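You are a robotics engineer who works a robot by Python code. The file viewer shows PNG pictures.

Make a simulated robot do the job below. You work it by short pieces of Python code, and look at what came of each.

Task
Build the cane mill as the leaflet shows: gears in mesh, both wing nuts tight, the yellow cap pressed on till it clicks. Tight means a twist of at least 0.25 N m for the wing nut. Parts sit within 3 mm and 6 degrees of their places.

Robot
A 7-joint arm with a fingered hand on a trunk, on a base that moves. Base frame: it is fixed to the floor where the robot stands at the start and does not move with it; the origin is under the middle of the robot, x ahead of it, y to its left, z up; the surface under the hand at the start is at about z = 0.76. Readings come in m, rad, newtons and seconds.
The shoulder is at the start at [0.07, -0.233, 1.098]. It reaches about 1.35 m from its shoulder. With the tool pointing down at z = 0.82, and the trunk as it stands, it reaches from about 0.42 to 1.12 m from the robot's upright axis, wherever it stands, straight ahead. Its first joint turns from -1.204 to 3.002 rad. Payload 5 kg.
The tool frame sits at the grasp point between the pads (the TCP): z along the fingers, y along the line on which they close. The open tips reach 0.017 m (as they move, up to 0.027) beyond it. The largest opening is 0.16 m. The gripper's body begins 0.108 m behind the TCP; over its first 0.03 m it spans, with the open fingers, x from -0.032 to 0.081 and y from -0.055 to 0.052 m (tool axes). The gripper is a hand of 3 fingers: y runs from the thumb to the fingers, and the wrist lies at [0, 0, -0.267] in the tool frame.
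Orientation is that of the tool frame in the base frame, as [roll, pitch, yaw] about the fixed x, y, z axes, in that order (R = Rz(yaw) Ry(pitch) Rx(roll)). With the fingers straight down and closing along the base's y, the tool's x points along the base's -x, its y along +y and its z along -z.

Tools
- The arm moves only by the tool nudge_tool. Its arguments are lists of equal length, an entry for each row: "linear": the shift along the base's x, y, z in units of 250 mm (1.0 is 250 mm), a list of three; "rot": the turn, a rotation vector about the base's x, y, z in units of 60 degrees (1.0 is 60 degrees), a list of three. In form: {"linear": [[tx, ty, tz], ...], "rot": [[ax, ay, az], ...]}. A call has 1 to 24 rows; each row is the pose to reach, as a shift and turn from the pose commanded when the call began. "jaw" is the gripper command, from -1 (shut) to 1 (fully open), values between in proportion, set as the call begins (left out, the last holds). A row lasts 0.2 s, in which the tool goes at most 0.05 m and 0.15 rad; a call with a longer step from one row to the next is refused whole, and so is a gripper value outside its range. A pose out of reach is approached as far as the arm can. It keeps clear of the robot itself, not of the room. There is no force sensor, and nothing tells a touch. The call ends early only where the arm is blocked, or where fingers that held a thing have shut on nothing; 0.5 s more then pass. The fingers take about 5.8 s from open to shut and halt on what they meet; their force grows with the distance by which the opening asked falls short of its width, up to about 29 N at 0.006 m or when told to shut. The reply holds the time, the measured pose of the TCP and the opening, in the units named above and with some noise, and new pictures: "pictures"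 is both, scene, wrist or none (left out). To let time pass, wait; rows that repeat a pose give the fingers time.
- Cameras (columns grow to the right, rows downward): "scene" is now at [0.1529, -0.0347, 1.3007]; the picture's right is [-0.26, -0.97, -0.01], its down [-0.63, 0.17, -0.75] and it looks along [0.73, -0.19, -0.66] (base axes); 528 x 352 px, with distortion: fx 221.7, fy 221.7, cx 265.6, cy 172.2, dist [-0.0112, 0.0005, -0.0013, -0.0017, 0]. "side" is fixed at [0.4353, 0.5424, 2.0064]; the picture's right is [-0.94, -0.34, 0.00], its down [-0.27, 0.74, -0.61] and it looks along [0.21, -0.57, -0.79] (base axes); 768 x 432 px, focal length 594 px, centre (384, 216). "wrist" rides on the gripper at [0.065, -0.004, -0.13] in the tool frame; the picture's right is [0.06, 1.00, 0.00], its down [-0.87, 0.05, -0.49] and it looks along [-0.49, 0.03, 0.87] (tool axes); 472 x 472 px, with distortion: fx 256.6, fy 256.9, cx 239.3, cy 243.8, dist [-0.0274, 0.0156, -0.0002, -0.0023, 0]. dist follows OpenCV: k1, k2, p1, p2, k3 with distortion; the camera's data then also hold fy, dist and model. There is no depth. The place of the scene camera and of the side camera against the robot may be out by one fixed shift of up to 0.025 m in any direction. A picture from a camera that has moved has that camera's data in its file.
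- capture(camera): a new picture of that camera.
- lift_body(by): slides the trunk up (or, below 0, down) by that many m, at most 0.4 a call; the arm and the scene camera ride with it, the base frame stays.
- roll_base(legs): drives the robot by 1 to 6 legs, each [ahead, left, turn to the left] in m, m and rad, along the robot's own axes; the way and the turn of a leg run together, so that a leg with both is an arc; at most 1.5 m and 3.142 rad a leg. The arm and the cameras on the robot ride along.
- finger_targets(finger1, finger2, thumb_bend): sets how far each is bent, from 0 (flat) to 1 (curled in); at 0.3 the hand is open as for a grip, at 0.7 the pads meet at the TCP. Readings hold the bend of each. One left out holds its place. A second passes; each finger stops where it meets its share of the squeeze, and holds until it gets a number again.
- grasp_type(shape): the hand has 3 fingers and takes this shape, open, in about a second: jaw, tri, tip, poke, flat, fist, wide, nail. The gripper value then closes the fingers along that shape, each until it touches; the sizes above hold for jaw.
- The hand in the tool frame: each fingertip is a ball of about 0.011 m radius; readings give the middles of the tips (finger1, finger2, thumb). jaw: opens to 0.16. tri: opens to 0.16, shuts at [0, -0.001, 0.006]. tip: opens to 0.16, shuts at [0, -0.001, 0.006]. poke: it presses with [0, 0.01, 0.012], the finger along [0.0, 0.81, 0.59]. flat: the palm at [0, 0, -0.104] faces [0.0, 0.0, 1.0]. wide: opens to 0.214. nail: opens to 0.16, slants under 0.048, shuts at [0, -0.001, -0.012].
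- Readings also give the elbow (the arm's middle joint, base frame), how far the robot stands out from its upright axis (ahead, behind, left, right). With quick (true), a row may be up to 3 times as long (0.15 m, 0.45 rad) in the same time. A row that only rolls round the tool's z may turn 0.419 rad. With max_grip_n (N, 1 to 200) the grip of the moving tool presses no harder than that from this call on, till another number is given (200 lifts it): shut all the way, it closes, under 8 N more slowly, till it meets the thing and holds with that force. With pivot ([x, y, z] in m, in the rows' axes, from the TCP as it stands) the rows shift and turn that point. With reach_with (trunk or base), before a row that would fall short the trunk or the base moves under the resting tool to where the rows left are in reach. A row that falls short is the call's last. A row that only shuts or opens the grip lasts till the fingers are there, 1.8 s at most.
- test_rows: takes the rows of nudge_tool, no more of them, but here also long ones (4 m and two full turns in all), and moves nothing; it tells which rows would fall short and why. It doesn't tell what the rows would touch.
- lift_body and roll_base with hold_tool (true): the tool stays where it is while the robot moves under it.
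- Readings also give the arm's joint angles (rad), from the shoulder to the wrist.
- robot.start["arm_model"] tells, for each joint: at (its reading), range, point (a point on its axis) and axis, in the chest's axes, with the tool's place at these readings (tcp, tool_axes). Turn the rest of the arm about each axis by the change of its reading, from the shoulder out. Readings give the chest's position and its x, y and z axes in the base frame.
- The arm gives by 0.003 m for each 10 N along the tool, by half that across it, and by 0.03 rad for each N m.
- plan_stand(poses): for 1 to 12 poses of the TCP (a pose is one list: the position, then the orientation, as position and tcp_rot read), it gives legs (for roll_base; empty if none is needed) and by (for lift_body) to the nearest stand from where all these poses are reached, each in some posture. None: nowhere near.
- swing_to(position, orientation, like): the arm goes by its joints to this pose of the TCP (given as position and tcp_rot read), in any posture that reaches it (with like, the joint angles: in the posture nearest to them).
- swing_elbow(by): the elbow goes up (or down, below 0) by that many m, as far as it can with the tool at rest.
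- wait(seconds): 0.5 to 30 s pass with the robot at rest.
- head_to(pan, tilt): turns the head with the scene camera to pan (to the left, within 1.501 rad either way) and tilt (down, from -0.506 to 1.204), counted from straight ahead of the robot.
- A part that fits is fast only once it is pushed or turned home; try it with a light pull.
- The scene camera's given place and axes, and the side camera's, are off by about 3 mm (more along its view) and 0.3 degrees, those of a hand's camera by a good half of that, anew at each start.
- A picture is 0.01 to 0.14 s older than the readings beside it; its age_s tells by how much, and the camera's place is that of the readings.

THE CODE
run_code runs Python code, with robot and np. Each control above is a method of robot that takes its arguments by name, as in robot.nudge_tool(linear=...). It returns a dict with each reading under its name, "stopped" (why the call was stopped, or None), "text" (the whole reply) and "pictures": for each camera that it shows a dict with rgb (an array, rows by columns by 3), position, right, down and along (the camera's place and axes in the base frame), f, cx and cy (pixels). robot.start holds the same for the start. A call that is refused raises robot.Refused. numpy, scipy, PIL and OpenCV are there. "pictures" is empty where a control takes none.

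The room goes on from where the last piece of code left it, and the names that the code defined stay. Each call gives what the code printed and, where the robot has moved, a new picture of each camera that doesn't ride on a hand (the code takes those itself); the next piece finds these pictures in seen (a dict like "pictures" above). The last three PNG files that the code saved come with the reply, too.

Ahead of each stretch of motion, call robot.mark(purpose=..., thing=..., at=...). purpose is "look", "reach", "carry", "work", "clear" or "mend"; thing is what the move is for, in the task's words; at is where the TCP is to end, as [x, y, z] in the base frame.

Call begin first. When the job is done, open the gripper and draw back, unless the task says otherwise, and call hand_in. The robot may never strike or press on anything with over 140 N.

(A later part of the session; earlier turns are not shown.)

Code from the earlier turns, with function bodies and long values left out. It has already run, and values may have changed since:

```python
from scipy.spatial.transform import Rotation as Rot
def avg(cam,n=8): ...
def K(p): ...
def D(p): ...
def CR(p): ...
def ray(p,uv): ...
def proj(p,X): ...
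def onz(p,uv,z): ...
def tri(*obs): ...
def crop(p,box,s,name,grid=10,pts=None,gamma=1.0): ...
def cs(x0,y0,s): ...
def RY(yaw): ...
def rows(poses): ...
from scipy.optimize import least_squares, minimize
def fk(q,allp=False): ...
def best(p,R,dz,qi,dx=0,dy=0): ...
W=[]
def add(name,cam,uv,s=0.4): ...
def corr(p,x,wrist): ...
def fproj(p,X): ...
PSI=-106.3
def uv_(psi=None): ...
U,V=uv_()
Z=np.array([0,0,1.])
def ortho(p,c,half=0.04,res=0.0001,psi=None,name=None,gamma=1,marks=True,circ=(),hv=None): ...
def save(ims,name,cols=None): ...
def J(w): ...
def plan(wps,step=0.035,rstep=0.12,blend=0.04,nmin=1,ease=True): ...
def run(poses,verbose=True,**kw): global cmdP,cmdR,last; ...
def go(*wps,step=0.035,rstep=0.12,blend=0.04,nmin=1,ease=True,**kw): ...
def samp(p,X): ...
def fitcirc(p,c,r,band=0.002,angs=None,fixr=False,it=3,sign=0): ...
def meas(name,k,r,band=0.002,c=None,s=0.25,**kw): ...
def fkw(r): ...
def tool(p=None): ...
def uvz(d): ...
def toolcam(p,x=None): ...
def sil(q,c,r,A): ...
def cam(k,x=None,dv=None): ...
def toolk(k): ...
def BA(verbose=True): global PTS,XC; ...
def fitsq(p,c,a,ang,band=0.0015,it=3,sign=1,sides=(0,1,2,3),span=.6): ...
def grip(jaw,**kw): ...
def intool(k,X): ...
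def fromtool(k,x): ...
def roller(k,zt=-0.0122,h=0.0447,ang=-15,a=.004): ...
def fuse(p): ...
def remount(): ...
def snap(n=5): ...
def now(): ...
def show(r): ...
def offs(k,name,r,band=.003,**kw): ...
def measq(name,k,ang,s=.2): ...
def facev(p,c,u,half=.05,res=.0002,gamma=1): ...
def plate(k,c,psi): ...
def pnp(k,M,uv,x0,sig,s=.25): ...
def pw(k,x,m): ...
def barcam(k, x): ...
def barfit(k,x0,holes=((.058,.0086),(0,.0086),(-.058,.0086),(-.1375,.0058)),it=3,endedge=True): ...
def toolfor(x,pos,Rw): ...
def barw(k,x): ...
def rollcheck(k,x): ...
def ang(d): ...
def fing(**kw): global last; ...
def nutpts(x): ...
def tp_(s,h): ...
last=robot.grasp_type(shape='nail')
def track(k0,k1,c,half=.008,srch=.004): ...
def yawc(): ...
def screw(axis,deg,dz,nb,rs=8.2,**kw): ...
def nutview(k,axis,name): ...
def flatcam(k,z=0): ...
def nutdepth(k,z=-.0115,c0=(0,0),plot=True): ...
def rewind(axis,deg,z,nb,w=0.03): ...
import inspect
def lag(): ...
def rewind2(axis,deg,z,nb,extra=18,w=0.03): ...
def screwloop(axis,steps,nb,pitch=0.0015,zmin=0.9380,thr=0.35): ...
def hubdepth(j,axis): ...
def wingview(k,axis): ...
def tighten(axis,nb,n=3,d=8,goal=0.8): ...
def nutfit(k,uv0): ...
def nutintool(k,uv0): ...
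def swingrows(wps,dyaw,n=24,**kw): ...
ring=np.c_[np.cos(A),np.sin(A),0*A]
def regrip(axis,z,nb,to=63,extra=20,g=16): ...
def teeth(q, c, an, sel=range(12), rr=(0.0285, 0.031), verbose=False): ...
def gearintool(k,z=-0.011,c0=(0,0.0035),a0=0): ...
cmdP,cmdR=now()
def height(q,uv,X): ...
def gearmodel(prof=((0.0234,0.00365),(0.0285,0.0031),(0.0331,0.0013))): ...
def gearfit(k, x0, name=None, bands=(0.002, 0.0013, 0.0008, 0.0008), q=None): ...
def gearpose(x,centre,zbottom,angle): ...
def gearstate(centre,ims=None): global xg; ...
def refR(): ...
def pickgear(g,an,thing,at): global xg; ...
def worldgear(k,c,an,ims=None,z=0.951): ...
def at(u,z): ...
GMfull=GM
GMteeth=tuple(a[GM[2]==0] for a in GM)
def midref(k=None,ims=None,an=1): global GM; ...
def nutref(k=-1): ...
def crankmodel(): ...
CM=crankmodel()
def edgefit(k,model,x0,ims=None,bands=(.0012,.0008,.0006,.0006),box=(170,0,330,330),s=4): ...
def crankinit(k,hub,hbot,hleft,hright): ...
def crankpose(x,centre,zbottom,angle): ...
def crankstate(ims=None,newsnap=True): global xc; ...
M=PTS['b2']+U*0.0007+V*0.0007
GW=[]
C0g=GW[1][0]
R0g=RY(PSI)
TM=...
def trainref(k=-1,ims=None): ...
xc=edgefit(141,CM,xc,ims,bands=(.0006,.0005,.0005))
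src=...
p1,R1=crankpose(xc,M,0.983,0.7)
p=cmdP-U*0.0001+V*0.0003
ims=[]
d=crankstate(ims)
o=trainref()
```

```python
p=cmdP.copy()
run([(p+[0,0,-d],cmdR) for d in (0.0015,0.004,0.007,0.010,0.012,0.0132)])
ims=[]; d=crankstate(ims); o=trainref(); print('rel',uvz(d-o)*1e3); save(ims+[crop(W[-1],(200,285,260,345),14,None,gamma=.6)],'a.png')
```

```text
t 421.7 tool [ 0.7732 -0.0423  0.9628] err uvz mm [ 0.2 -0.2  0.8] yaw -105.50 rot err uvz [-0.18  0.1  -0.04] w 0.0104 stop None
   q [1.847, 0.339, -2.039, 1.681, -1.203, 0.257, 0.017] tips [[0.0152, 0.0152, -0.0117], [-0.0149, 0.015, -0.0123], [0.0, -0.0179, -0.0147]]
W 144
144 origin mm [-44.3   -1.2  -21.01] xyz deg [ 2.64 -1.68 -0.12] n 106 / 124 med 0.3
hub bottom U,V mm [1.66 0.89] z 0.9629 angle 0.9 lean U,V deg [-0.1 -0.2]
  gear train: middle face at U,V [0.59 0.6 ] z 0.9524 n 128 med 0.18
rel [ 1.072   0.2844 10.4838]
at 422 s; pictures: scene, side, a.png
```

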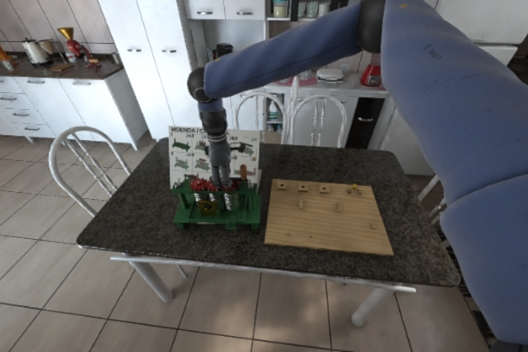

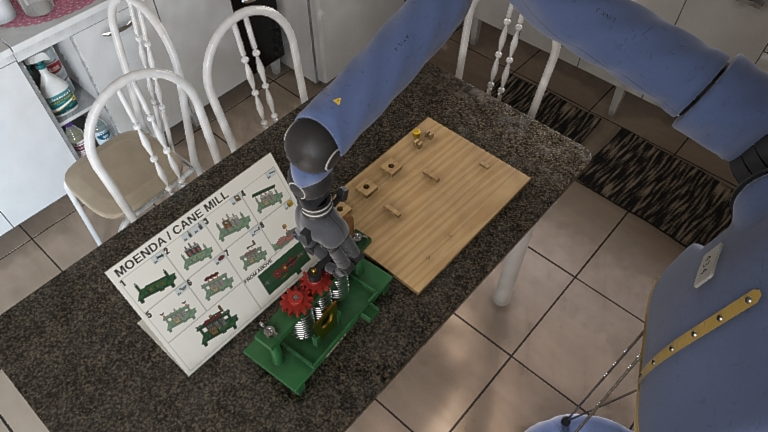

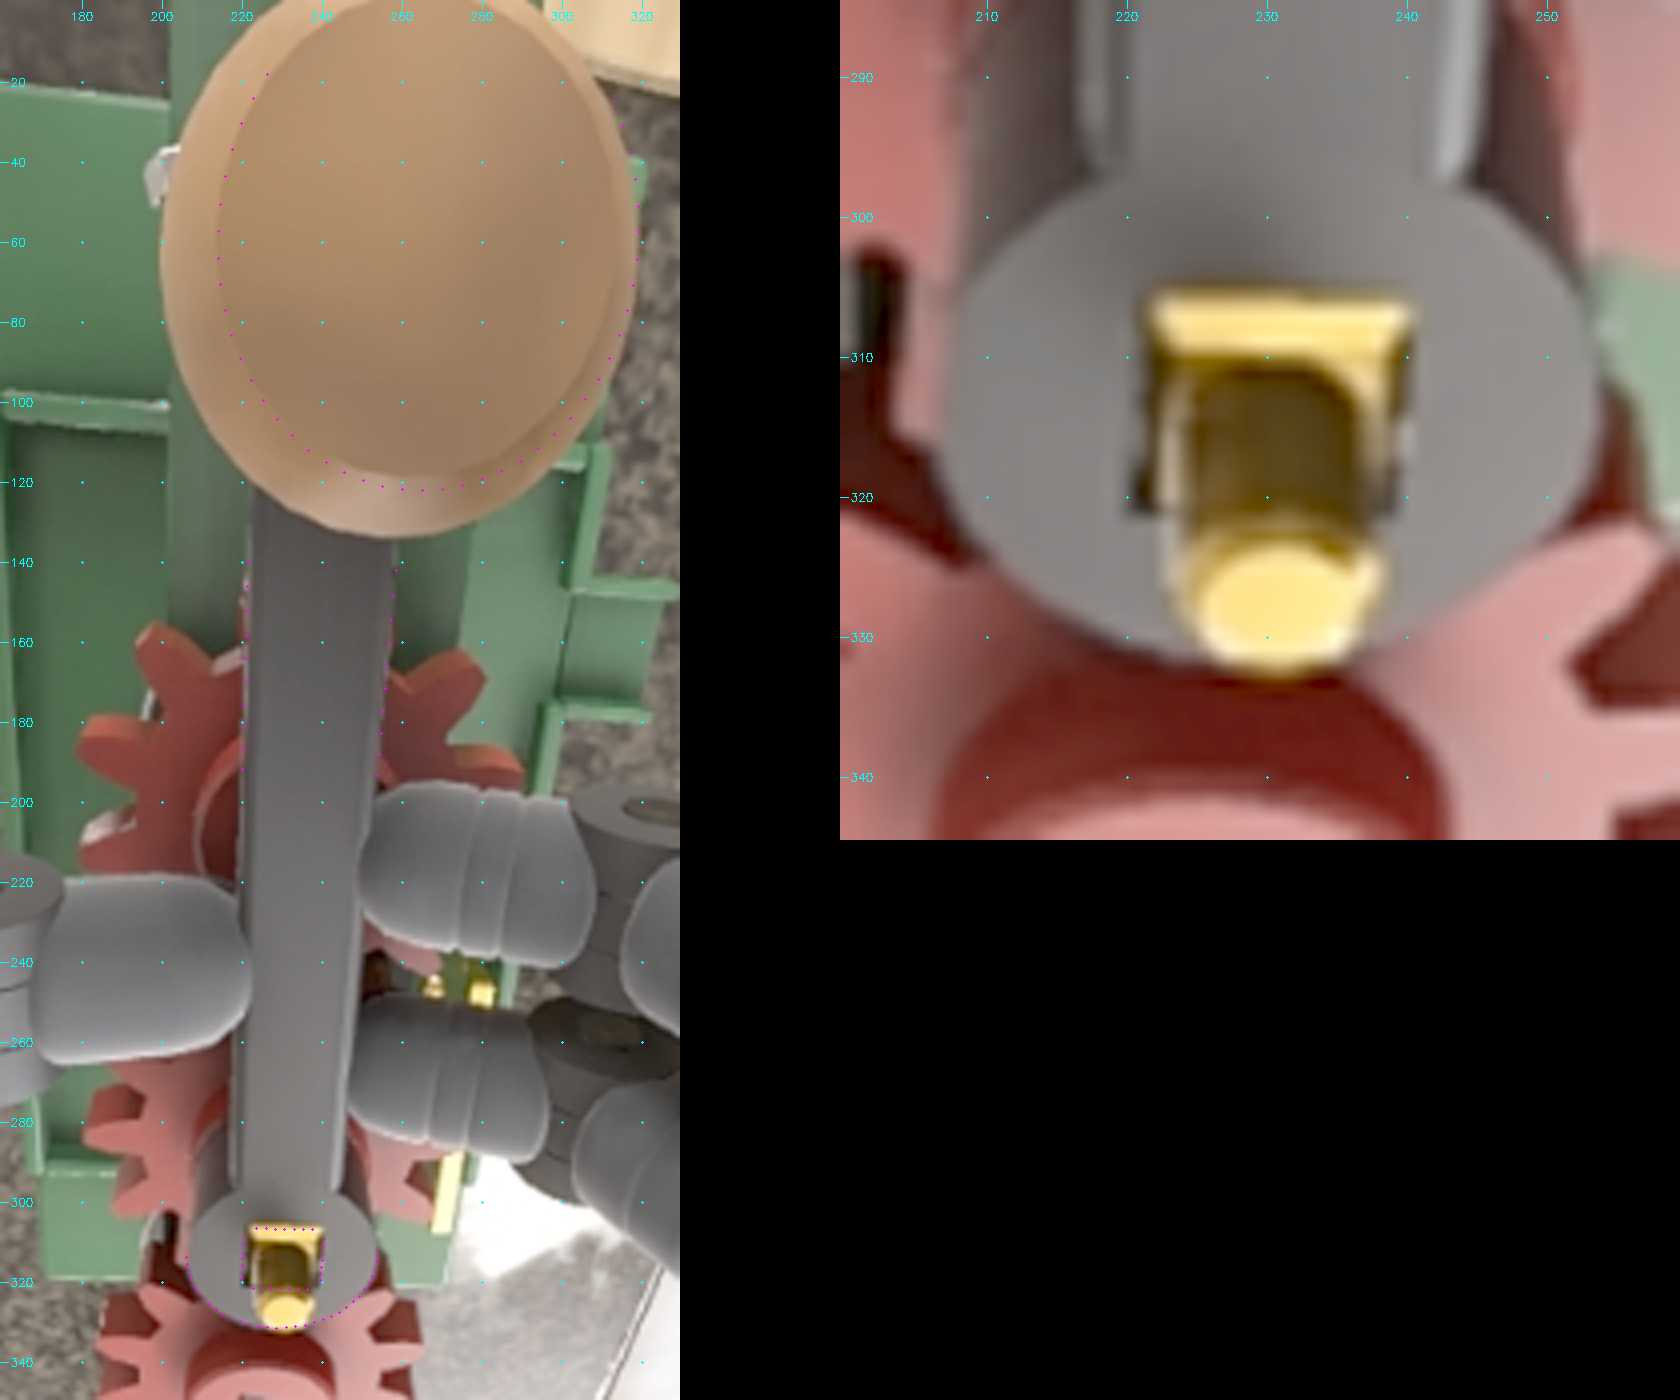

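```python
cp=PTS['cap']
L=[]
for j in range(len(W)):
    q=cam(j); uv=fproj(q,[cp])[0]; dist=(cp-q['position'])@q['along']
    if 10<uv[0]<462 and 10<uv[1]<400 and 0<dist<0.33: L.append(j); print(j,uv.round(0),round(dist,3))
ims=[]
for j in [j for j in (23,24,78,81,128,131) if j in L]:
    u,v=fproj(cam(j),[cp+[-.015,.008,0]])[0]; ims.append(crop(W[j],(u-50,v-50,u+50,v+50),6.5,None,gamma=.7,pts=fproj(cam(j),[cp])))
save(ims,'a.png',3)
```

```text
23 [205. 166.] 0.235
24 [195. 176.] 0.204
25 [195. 177.] 0.204
128 [ 73. 271.] 0.195
129 [ 53. 298.] 0.171
130 [ 49. 302.] 0.165
131 [ 78. 268.] 0.197
at 422 s; pictures: a.png
```

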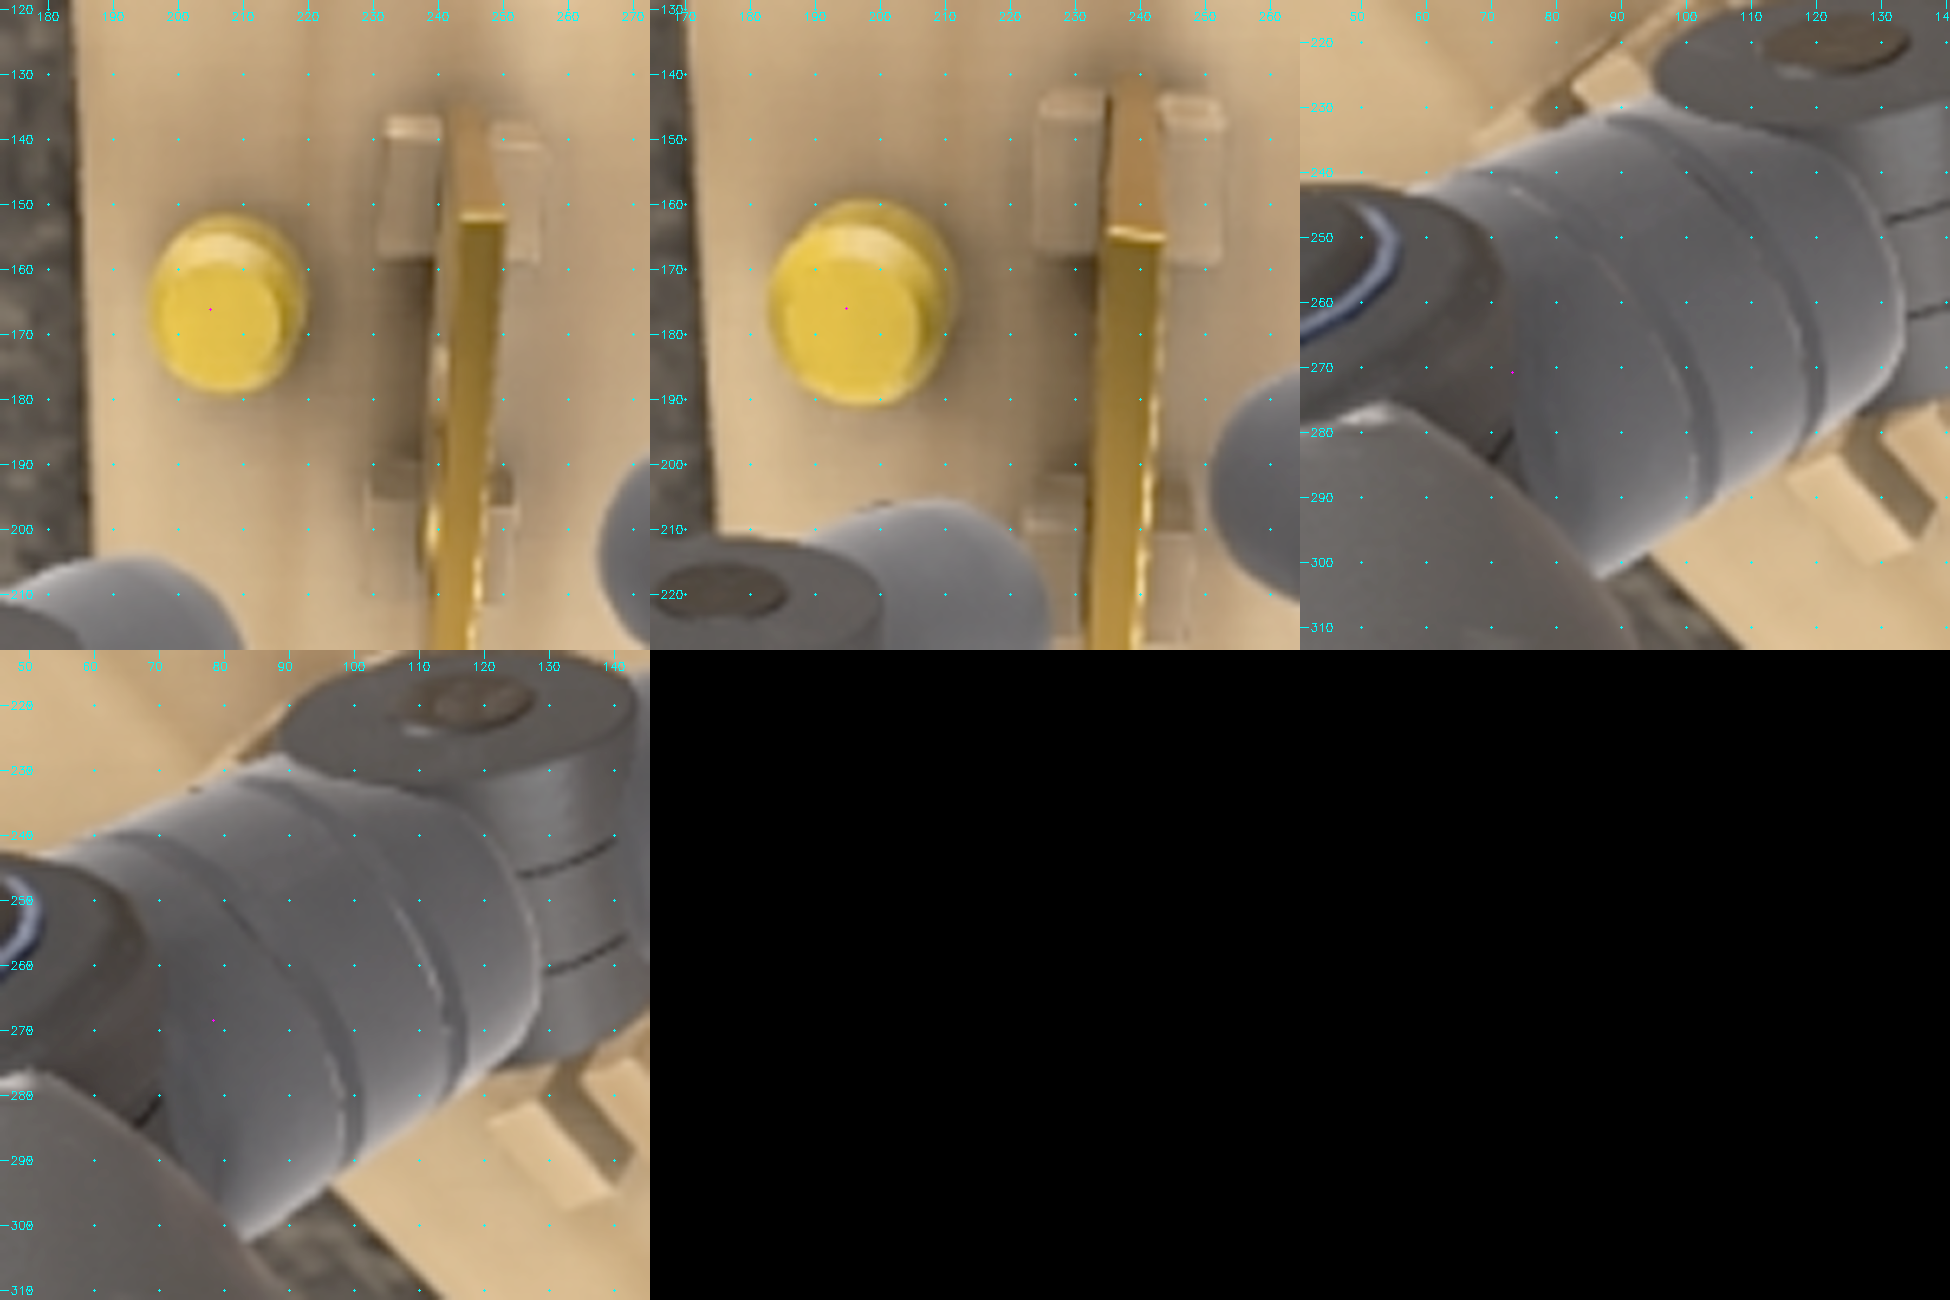

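```python
q=cam(24); q78=cam(78)
ct,res=tri((q,(196.2,178.6)),(q78,(156.6,374)),(cam(23),(206.8,168.4))); print(ct,res)
B={}
B['TL_a']=tri((q,(222.6,210)),(cam(128),(115.3,288.5))); B['TR_b']=tri((q,(223.5,167.5)),(cam(128),(82.5,227.5)))
for n_,v in B.items(): print(n_,v)
zb=B['TL_a'][0][2]
cor={'TR_outer':onz(q,(223.8,146.5),zb),'TR_inner':onz(q,(223.5,167.5),zb),'TL_inner':onz(q,(222.6,210),zb),'TL_outer':onz(cam(128),(128,300),zb)}
for n_,X in cor.items():
    d=X-ct; print(n_,X,'dist %.1f dir %.0f'%(np.linalg.norm(d[:2])*1e3,np.degrees(np.arctan2(d[1],d[0]))))
for y in (-112,-90,-60,-45,-30,-20,120,130,140,150,160): print(y,[(RY(y).inv().apply(X-ct)[:2]*1e3).round(0).tolist() for X in cor.values()])
crop(W[78],(135,330,205,390),14,'a.png',gamma=.7,pts=fproj(q78,[ct,ct*[1,1,0]+[0,0,.77]]+list(cor.values()))); pass
```

```text
[ 0.7734 -0.6355  0.7853] [array([-0.0007, -0.0007, -0.0003]), array([0.0008, 0.0016, 0.0005]), array([-0.0001, -0.0009, -0.0002])]
TL_a (array([ 0.7621, -0.6051,  0.7909]), [array([-0.    , -0.0001, -0.    ]), array([0.    , 0.0001, 0.    ])])
TR_b (array([ 0.7471, -0.6423,  0.7769]), [array([-0.0041, -0.0074, -0.002 ]), array([0.0041, 0.0074, 0.002 ])])
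TR_outer [ 0.7444 -0.6516  0.7909] dist 33.2 dir -151
TR_inner [ 0.7498 -0.6374  0.7909] dist 23.7 dir -176
TL_inner [ 0.7621 -0.605   0.7909] dist 32.5 dir 110
TL_outer [ 0.7658 -0.592   0.7909] dist 44.2 dir 100
-112 [[26.0, 21.0], [11.0, 21.0], [-24.0, 22.0], [-37.0, 23.0]]
-90 [[16.0, 29.0], [2.0, 24.0], [-31.0, 11.0], [-44.0, 8.0]]
-60 [[-1.0, 33.0], [-10.0, 21.0], [-32.0, -5.0], [-41.0, -15.0]]
-45 [[-9.0, 32.0], [-15.0, 18.0], [-30.0, -14.0], [-36.0, -25.0]]
-30 [[-17.0, 28.0], [-20.0, 13.0], [-25.0, -21.0], [-28.0, -34.0]]
-20 [[-22.0, 25.0], [-22.0, 10.0], [-21.0, -25.0], [-22.0, -38.0]]
120 [[1.0, -33.0], [10.0, -21.0], [32.0, 5.0], [41.0, 15.0]]
130 [[6.0, -33.0], [14.0, -19.0], [31.0, 11.0], [38.0, 22.0]]
140 [[12.0, -31.0], [17.0, -17.0], [28.0, 16.0], [34.0, 28.0]]
150 [[17.0, -28.0], [20.0, -13.0], [25.0, 21.0], [28.0, 34.0]]
160 [[22.0, -25.0], [22.0, -10.0], [21.0, 25.0], [22.0, 38.0]]
at 422 s; pictures: a.png
```

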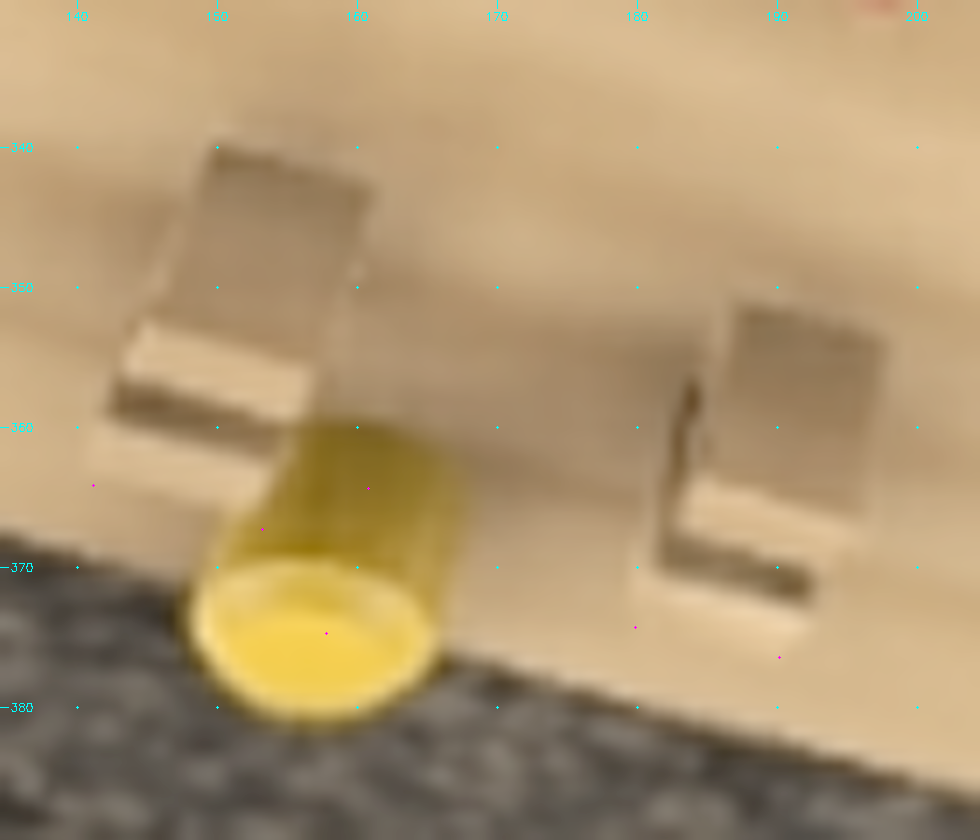

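```python
robot.mark(purpose='clear',thing='crank',at=[0.773,-0.042,1.0])
grip(J(0.027))
go((cmdP+[0,0,.040],None),step=0.016)
snap(8); kA=len(W)-1; o=trainref()
a=crop(W[kA],(160,0,330,330),4,None,gamma=.6,grid=20)
Rk=RY(143); cp=np.array([0.7736,-0.636,0.786])
robot.mark(purpose='reach',thing='yellow cap',at=[cp[0],cp[1],0.771])
ps=plan([(cmdP*[1,1,0]+[0,0,1.075],RY(-108)),((0.765,-0.25,1.07),RY(-145)),((cp[0],cp[1]+0.015,0.90),Rk),((cp[0]+.001,cp[1]-.001,0.820),None)],step=0.045,rstep=0.14,blend=0.04); print(len(ps),robot.test_rows(**rows(ps[:24]))['text'].split('\n')[0])
print(np.array([p for p,_ in ps[:8]]))
run(ps,jaw=J(0.0235))
snap(6); k=len(W)-1; q=cam(k)
save([a,crop(W[k],(160,120,320,300),6,None,gamma=.7,pts=fproj(q,[cp]+list(cor.values())))],'a.png')
```

```text
t 422.9 tool [ 0.7723 -0.0422  0.9623] err uvz mm [ 0.5 -1.1  0.2] yaw -105.53 rot err uvz [-0.19 -0.04 -0.06] w 0.0247 stop None
   q [1.847, 0.335, -2.04, 1.677, -1.204, 0.258, 0.016] tips [[0.015, 0.0243, -0.0122], [-0.0147, 0.0241, -0.0123], [-0.0002, -0.0268, -0.0126]]
t 424.4 tool [ 0.7728 -0.0427  1.0027] err uvz mm [ 0.8 -0.4  0.7] yaw -105.44 rot err uvz [-0.19 -0.02  0.03] w 0.0248 stop None
   q [1.895, 0.344, -2.025, 1.691, -1.23, 0.302, 0.017] tips [[0.015, 0.0243, -0.0122], [-0.0147, 0.0241, -0.0123], [-0.0002, -0.0268, -0.0126]]
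W 145
  gear train: middle face at U,V [ 0.04 -0.22] z 0.9522 n 230 med 0.14
19 every row is in reach
[[ 0.7735 -0.0421  1.0197]
 [ 0.7734 -0.044   1.0532]
 [ 0.7724 -0.0675  1.0734]
 [ 0.7707 -0.1108  1.0733]
 [ 0.7689 -0.1551  1.0723]
 [ 0.7671 -0.1993  1.0712]
 [ 0.7657 -0.2429  1.0674]
 [ 0.7658 -0.2844  1.0542]]
t 428.6 tool [ 0.773  -0.6354  0.8207] err uvz mm [-1.1 -2.   0.7] yaw 142.91 rot err uvz [-0.14 -0.04 -0.09] w 0.0244 stop None
   q [1.724, 1.023, -2.19, 1.401, -1.103, 0.15, 1.038] tips [[0.0157, 0.0224, -0.0121], [-0.0138, 0.0221, -0.0119], [-0.0004, -0.0234, -0.0132]]
W 146
at 429 s; pictures: scene, side, a.png
```

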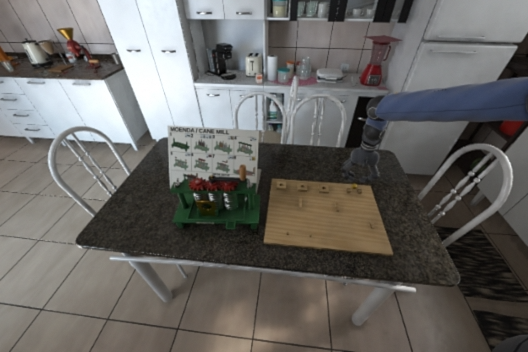

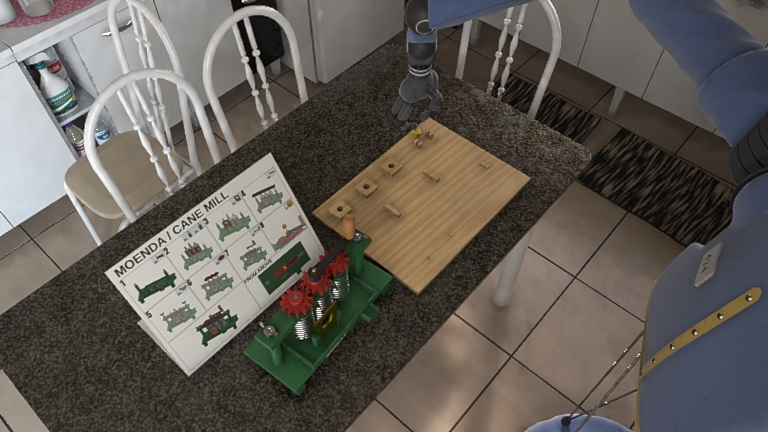

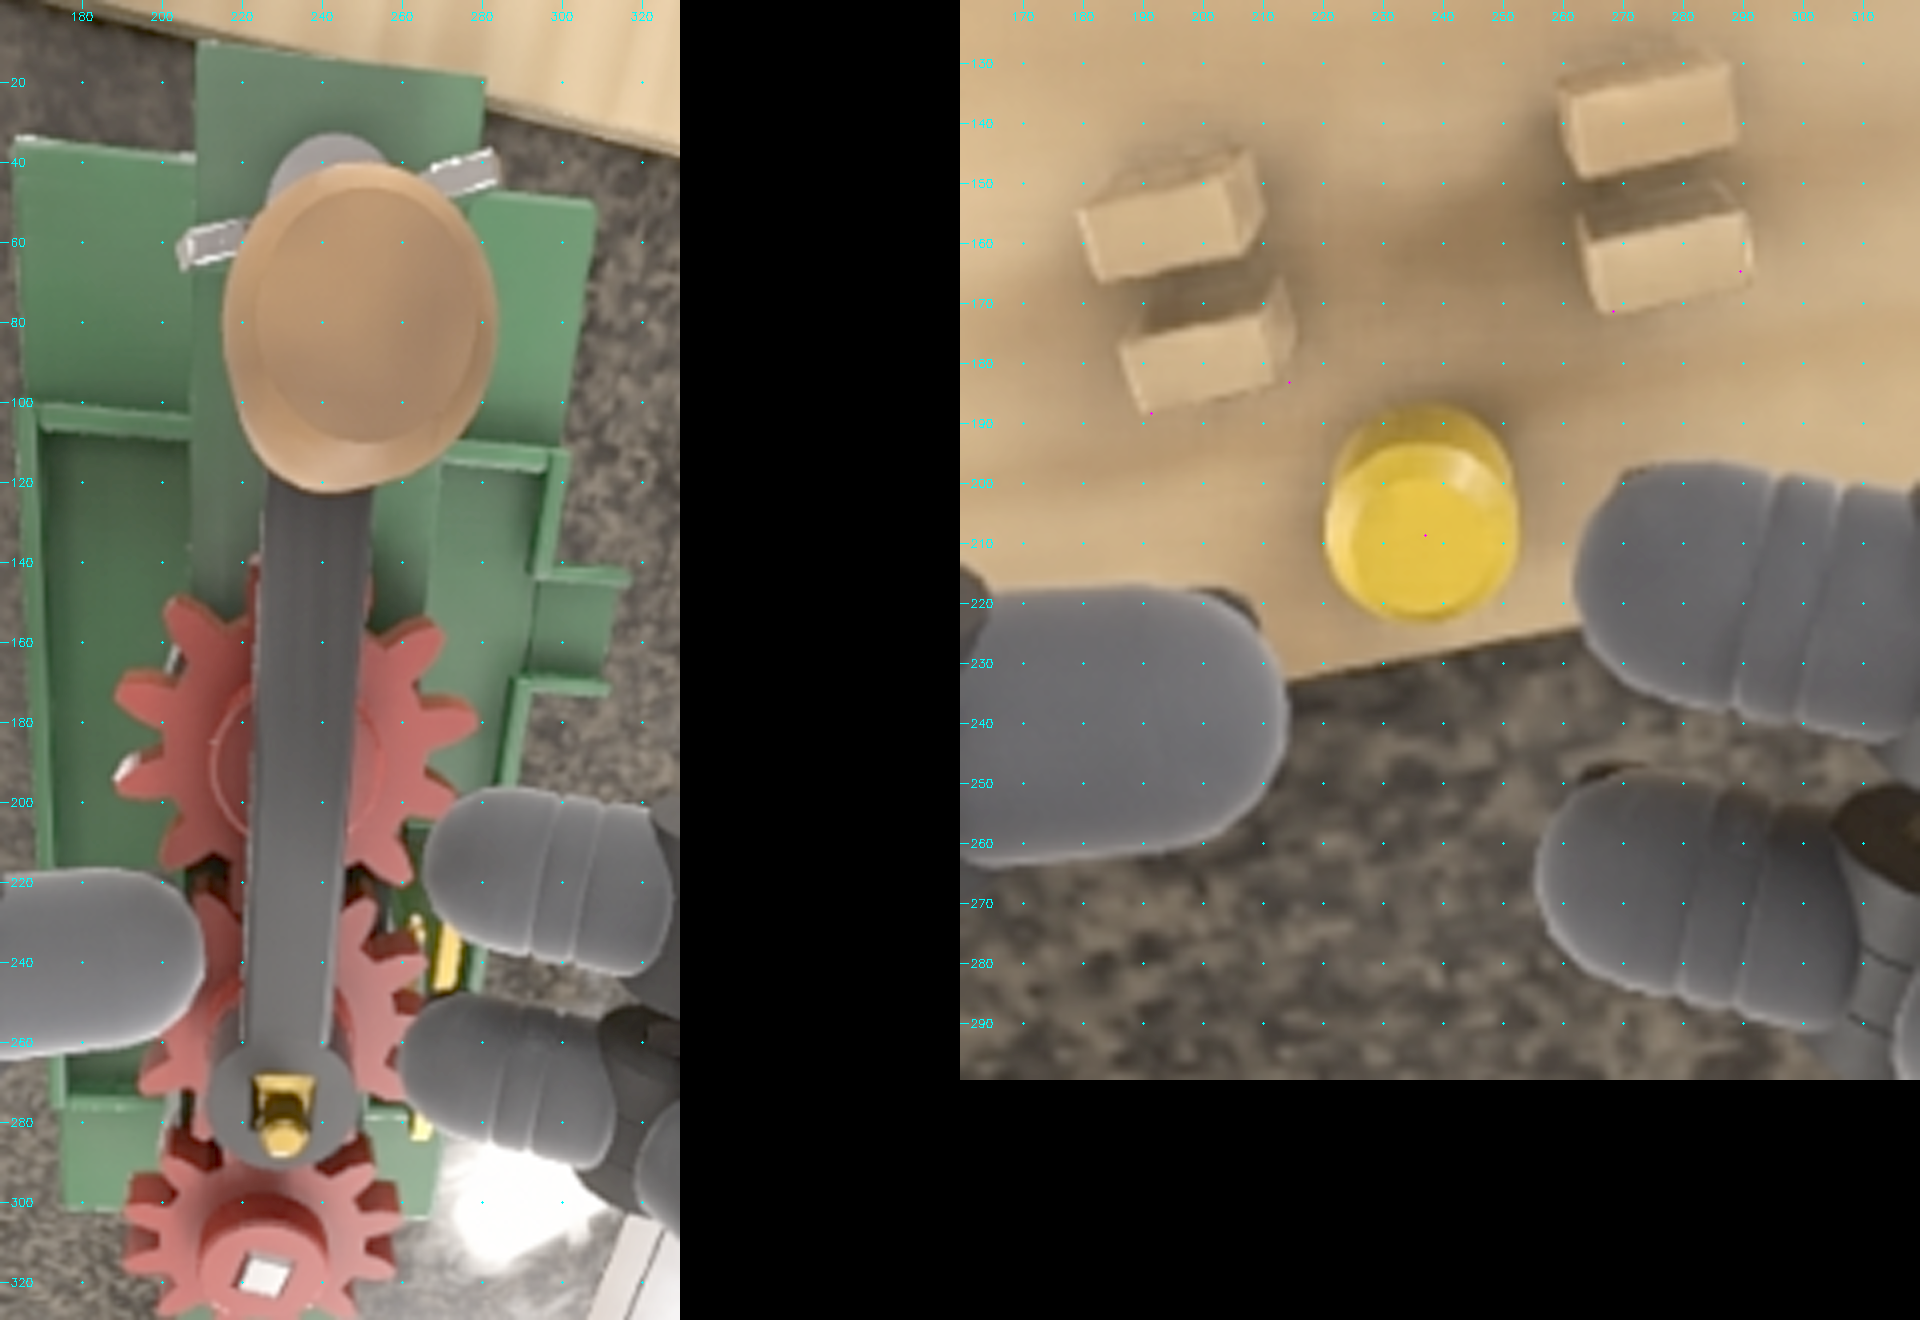

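```python
k=146; q=cam(k); a0=143-PSI
cb,rb,e_,n=fitcirc(q,onz(q,(236.5,201.5),.7703),0.0102,0.0012,angs=np.arange(a0-65,a0+66,4),fixr=False); print('bottom',cb,rb,e_,n)
for z in (0.784,0.786,0.788,0.790):
    c1,r1,e1,n=fitcirc(q,onz(q,(236.5,210.5),z),0.008,0.0008,angs=np.arange(a0-110,a0+111,4)); c2,r2,e2,n=fitcirc(q,onz(q,(236.5,208.3),z),0.0102,0.0008)
    print(z,'top',c1,round(r1*1e3,2),round(e1,2),'outer',c2,round(r2*1e3,2),round(e2,2))
for uv in [(190,188.5),(211.5,183.3),(267,171.6),(290.5,166.3)]:
    X=onz(q,uv,.7905); print([(RY(y).inv().apply(X-cb)[:2]*1e3).round(1).tolist() for y in (141,143,145,147)])
save([crop(W[k],(212,180,262,230),18,None,gamma=1.0)],'a.png')
```

```text
bottom [ 0.7739 -0.6367  0.7703] 0.011161673336811614 0.04820233493352949 33
0.784 top [ 0.7752 -0.6376  0.784 ] 8.22 0.08 outer [ 0.7735 -0.6364  0.784 ] 10.42 0.12
0.786 top [ 0.7745 -0.6372  0.786 ] 8.12 0.08 outer [ 0.7729 -0.636   0.786 ] 10.3 0.13
0.788 top [ 0.7739 -0.6367  0.788 ] 8.02 0.08 outer [ 0.7722 -0.6355  0.788 ] 10.18 0.13
0.79 top [ 0.7733 -0.6363  0.79  ] 7.95 0.08 outer [ 0.7722 -0.6355  0.79  ] 10.75 0.08
[[13.2, -31.1], [14.3, -30.6], [15.3, -30.1], [16.4, -29.6]]
[[17.9, -17.6], [18.5, -16.9], [19.1, -16.3], [19.7, -15.6]]
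[[28.7, 16.4], [28.1, 17.4], [27.5, 18.4], [26.8, 19.4]]
[[33.4, 30.4], [32.3, 31.6], [31.2, 32.7], [30.0, 33.7]]
at 429 s; pictures: a.png
```

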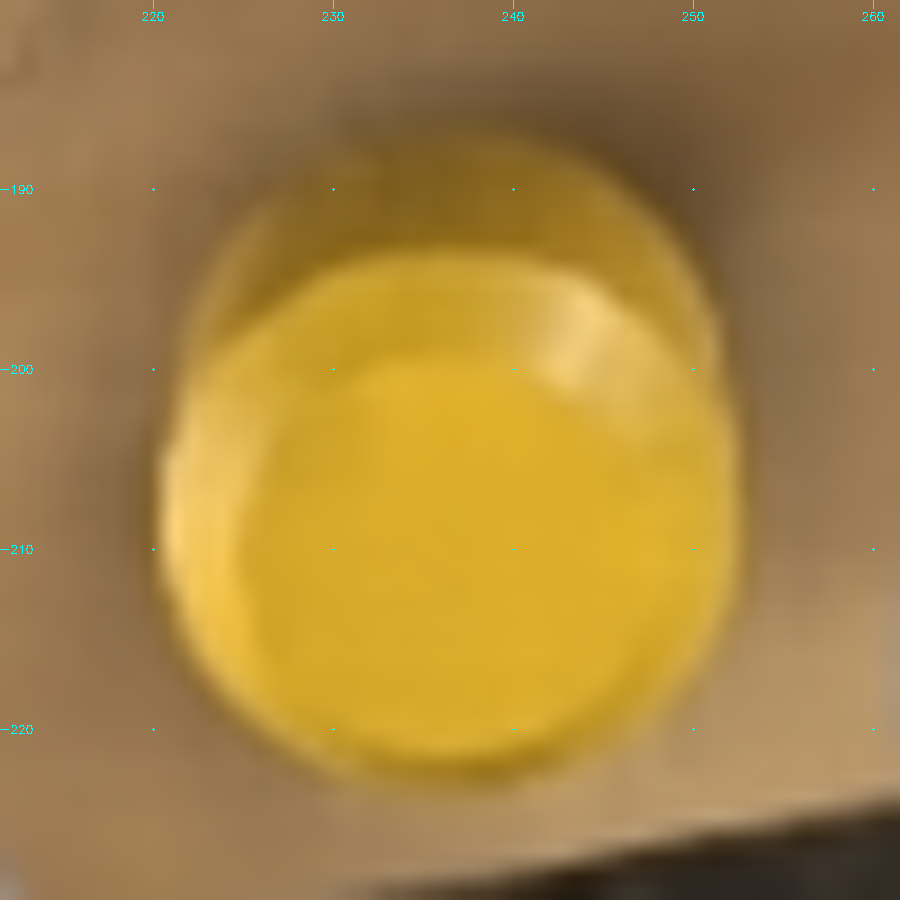

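```python
cp=np.array([0.7739,-0.6367,0.7703]); Rk=RY(144); KB=np.array([0.0008,0.0028,0])
pg=cp-Rk.apply(KB); pg[2]=0.783
go((pg,Rk),step=0.014)
snap(5); k=len(W)-1; q=cam(k)
c1,r1,e1,n=fitcirc(q,cp+[0,0,.0177],0.008,0.0015,angs=np.arange(a0-110,a0+111,4)); print(c1,r1,e1,intool(k,c1))
cb,rb,e_,n=fitcirc(q,cp,0.0111,0.0015,angs=np.arange(a0-50,a0+51,4),fixr=True); print('bottom',cb,rb,e_,n,intool(k,cb))
save([crop(W[k],(160,130,320,300),6,None,gamma=.7,pts=fproj(q,np.r_[c1+ring*.008,cb+ring*.011]))],'a.png')
```

```text
t 430.1 tool [ 0.7717 -0.6401  0.7835] err uvz mm [ 0.9 -1.   0.5] yaw 143.98 rot err uvz [-0.12 -0.04 -0.02] w 0.0244 stop None
   q [1.663, 1.011, -2.185, 1.365, -1.052, 0.147, 1.009] tips [[0.0157, 0.0224, -0.0121], [-0.0138, 0.0221, -0.0119], [-0.0004, -0.0234, -0.0132]]
W 147
[ 0.7731 -0.6368  0.788 ] 0.008120248071136914 0.05372734869630528 [ 0.0008  0.0035 -0.0045]
bottom [ 0.7731 -0.6366  0.7703] 0.0111 0.09754271469680167 26 [0.0009 0.0036 0.0132]
at 430 s; pictures: scene, side, a.png
```

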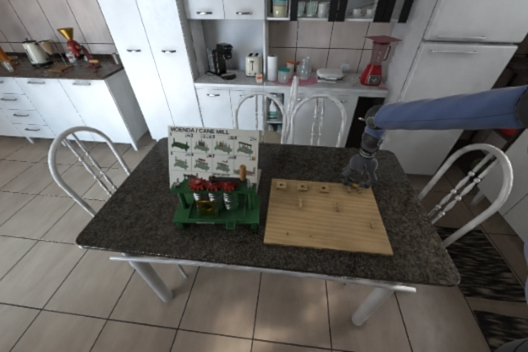

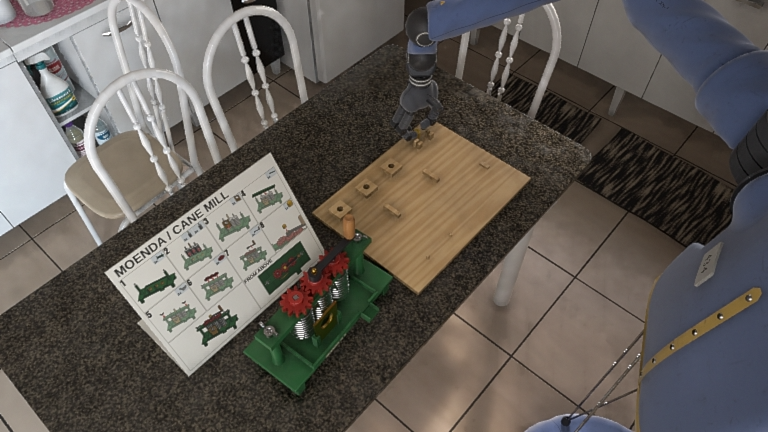

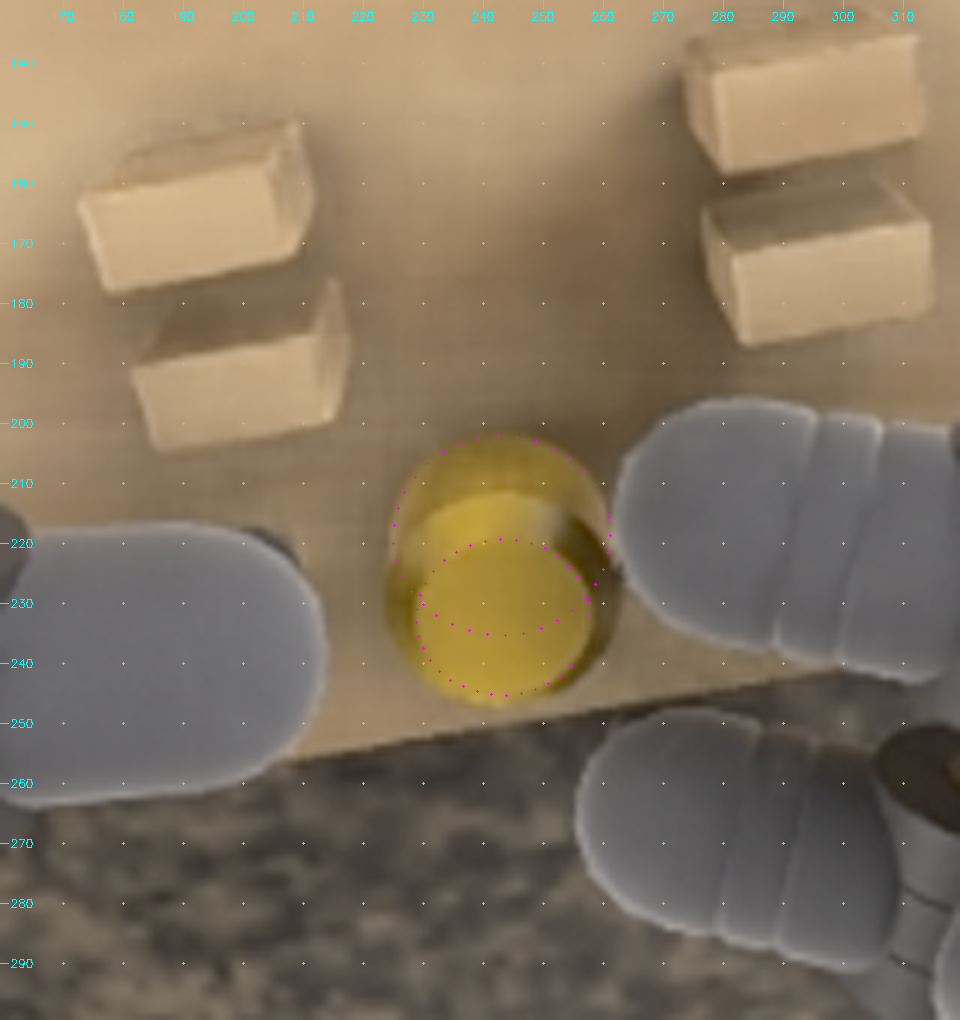

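```python
p=cmdP+Rk.apply([0,0.0002,0]); p[2]=0.7706
go((p,None),step=0.006)
if not last['stopped'] and lag()[1][2]<2.5:
    grip(-1,max_grip_n=7)
    snap(5); k1=len(W)-1
    if 0.008<last['grip_width']<0.018:
        robot.mark(purpose='carry',thing='yellow cap',at=[0.786,0.0,0.99])
        p=cmdP.copy(); run([(p+[0,0,d],cmdR) for d in (.003,.009,.017,.025,.033,.040)]); snap(6)
    save([crop(W[j],(195,195,290,290),10,None,gamma=.7) for j in range(k1,len(W))],'a.png')
```

```text
t 431.3 tool [ 0.7714 -0.6401  0.7703] err uvz mm [ 1.2 -1.3 -0.3] yaw 143.93 rot err uvz [-0.1  -0.09 -0.07] w 0.0244 stop None
   q [1.6, 1.012, -2.121, 1.342, -1.063, 0.122, 0.988] tips [[0.0157, 0.0224, -0.0121], [-0.0138, 0.0221, -0.0119], [-0.0004, -0.0234, -0.0132]]
t 432.8 tool [ 0.7714 -0.6402  0.7705] err uvz mm [ 1.3 -1.3 -0.1] yaw 143.92 rot err uvz [-0.08 -0.07 -0.08] w 0.0114 stop None
   q [1.602, 1.012, -2.121, 1.344, -1.061, 0.122, 0.99] tips [[0.0141, 0.016, -0.0123], [-0.0152, 0.0138, -0.012], [-0.0001, -0.0197, -0.0131]]
W 148
t 434.4 tool [ 0.7708 -0.6395  0.8106] err uvz mm [ 0.9 -2.1 -0. ] yaw 143.89 rot err uvz [-0.06 -0.05 -0.11] w 0.0107 stop None
   q [1.653, 1.038, -2.1, 1.381, -1.126, 0.117, 0.988] tips [[0.0141, 0.016, -0.0123], [-0.0146, 0.0127, -0.0122], [0.0, -0.0178, -0.0138]]
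W 149
at 434 s; pictures: scene, side, a.png
```

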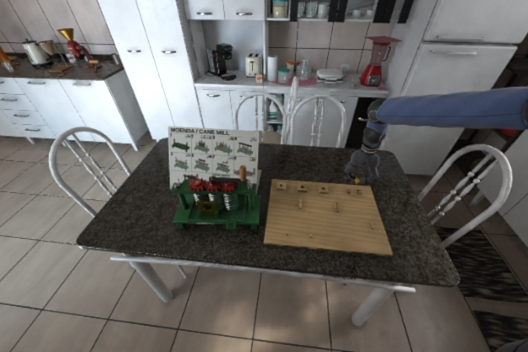

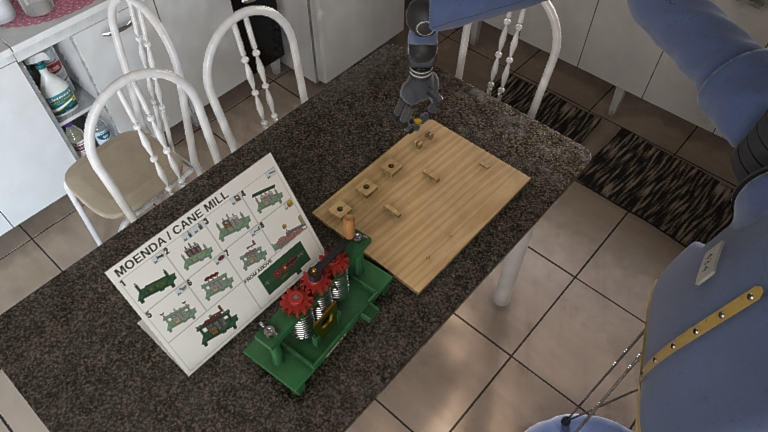

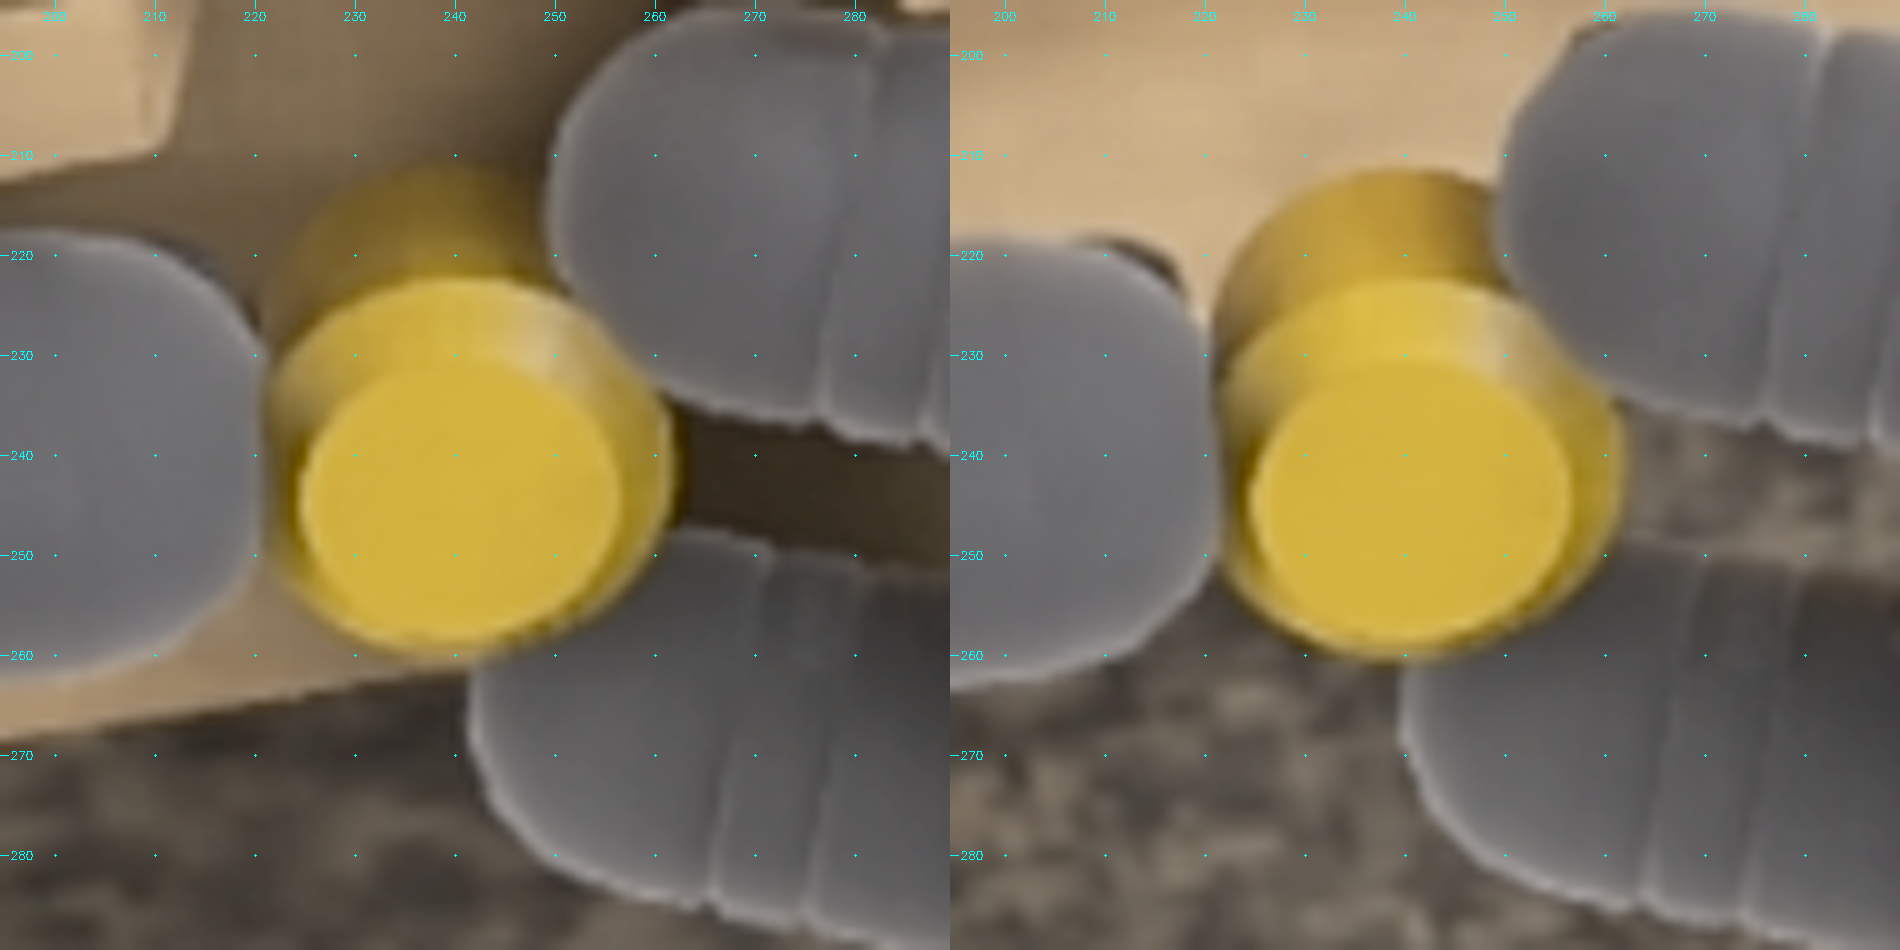

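```python
def capmodel():
    P=[];N=[]
    for r,z,A in ((.00805,0,np.arange(-130,131,6)),(.0109,.003,np.arange(-50,26,5)),(.011,.0177,np.arange(-70,26,4))):
        for a in np.radians(A): n=np.array([np.cos(a),np.sin(a),0]); P.append(n*r+[0,0,z]); N.append(n)
    return np.array(P),np.array(N)
KM=capmodel()
src=inspect.getsource(edgefit).replace("return (E-a)[:,0]*d[:,1]-(E-a)[:,1]*d[:,0]","return np.r_[(E-a)[:,0]*d[:,1]-(E-a)[:,1]*d[:,0],x[5]*20]").replace("def edgefit","def roundfit"); exec(src)
def capfit(k,x0,ims=None): return roundfit(k,KM,x0,ims,bands=(.0014,.001,.0008,.0006),box=(205,198,275,272),s=13)
ims=[]; x147=capfit(147,[.0008,.0035,-.0045,0,0,0]); x148=capfit(148,[.001,.002,-.0175,0,0,0]); xk=capfit(149,x148,ims)
M=PTS['b2']+U*0.0007+V*0.0004
def cappose(x,zbottom,c=None):
    c=M if c is None else c; R=RY(144)*Rot.from_rotvec(x[3:]).inv(); return np.array([c[0],c[1],zbottom+.0177])-R.apply(x[:3]),R
p1,R1=cappose(xk,1.036); R1=RY(144)
ps=plan([((0.765,-0.56,0.92),None),(at(.20,1.072),R1),(at(0,1.072),None),(p1,None)],step=0.042,blend=0.04); print(len(ps),robot.test_rows(**rows(ps[:24]))['text'].split('\n')[0])
run(ps,max_grip_n=18)
snap(8); k=len(W)-1; xk=capfit(k,xk,ims); trainref()
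save(ims,'a.png'); pin=np.array([M[0],M[1],.9915]); crop(W[k],(100,100,380,320),6,'b.png',gamma=.7,grid=20,pts=fproj(cam(k),[pin])); pass
```

```text
147 origin mm [ 1.39  3.44 -5.48] xyz deg [-0.01 -0.11  0.01] n 81 / 84 med 0.13
148 origin mm [  0.9    1.79 -18.19] xyz deg [ 0.93 -0.7   0.01] n 82 / 84 med 0.12
149 origin mm [  0.87   1.88 -18.19] xyz deg [ 1.29 -0.66  0.01] n 84 / 84 med 0.11
20 every row is in reach
t 438.9 tool [ 0.7848 -0.002   1.0365] err uvz mm [ 2.3 -1.3  1. ] yaw 143.98 rot err uvz [-0.12 -0.1  -0.02] w 0.0088 stop None
   q [1.963, 0.281, -2.046, 1.677, -1.176, 0.333, 2.002] tips [[0.0147, 0.0156, -0.0107], [-0.0149, 0.0124, -0.0122], [0.0004, -0.018, -0.0126]]
W 150
150 origin mm [  0.97   2.28 -18.22] xyz deg [ 3.26  0.45 -0.01] n 84 / 84 med 0.11
  gear train: middle face at U,V [ 2.26 -0.05] z 0.9521 n 220 med 0.14
at 439 s; pictures: scene, side, a.png, b.png
```

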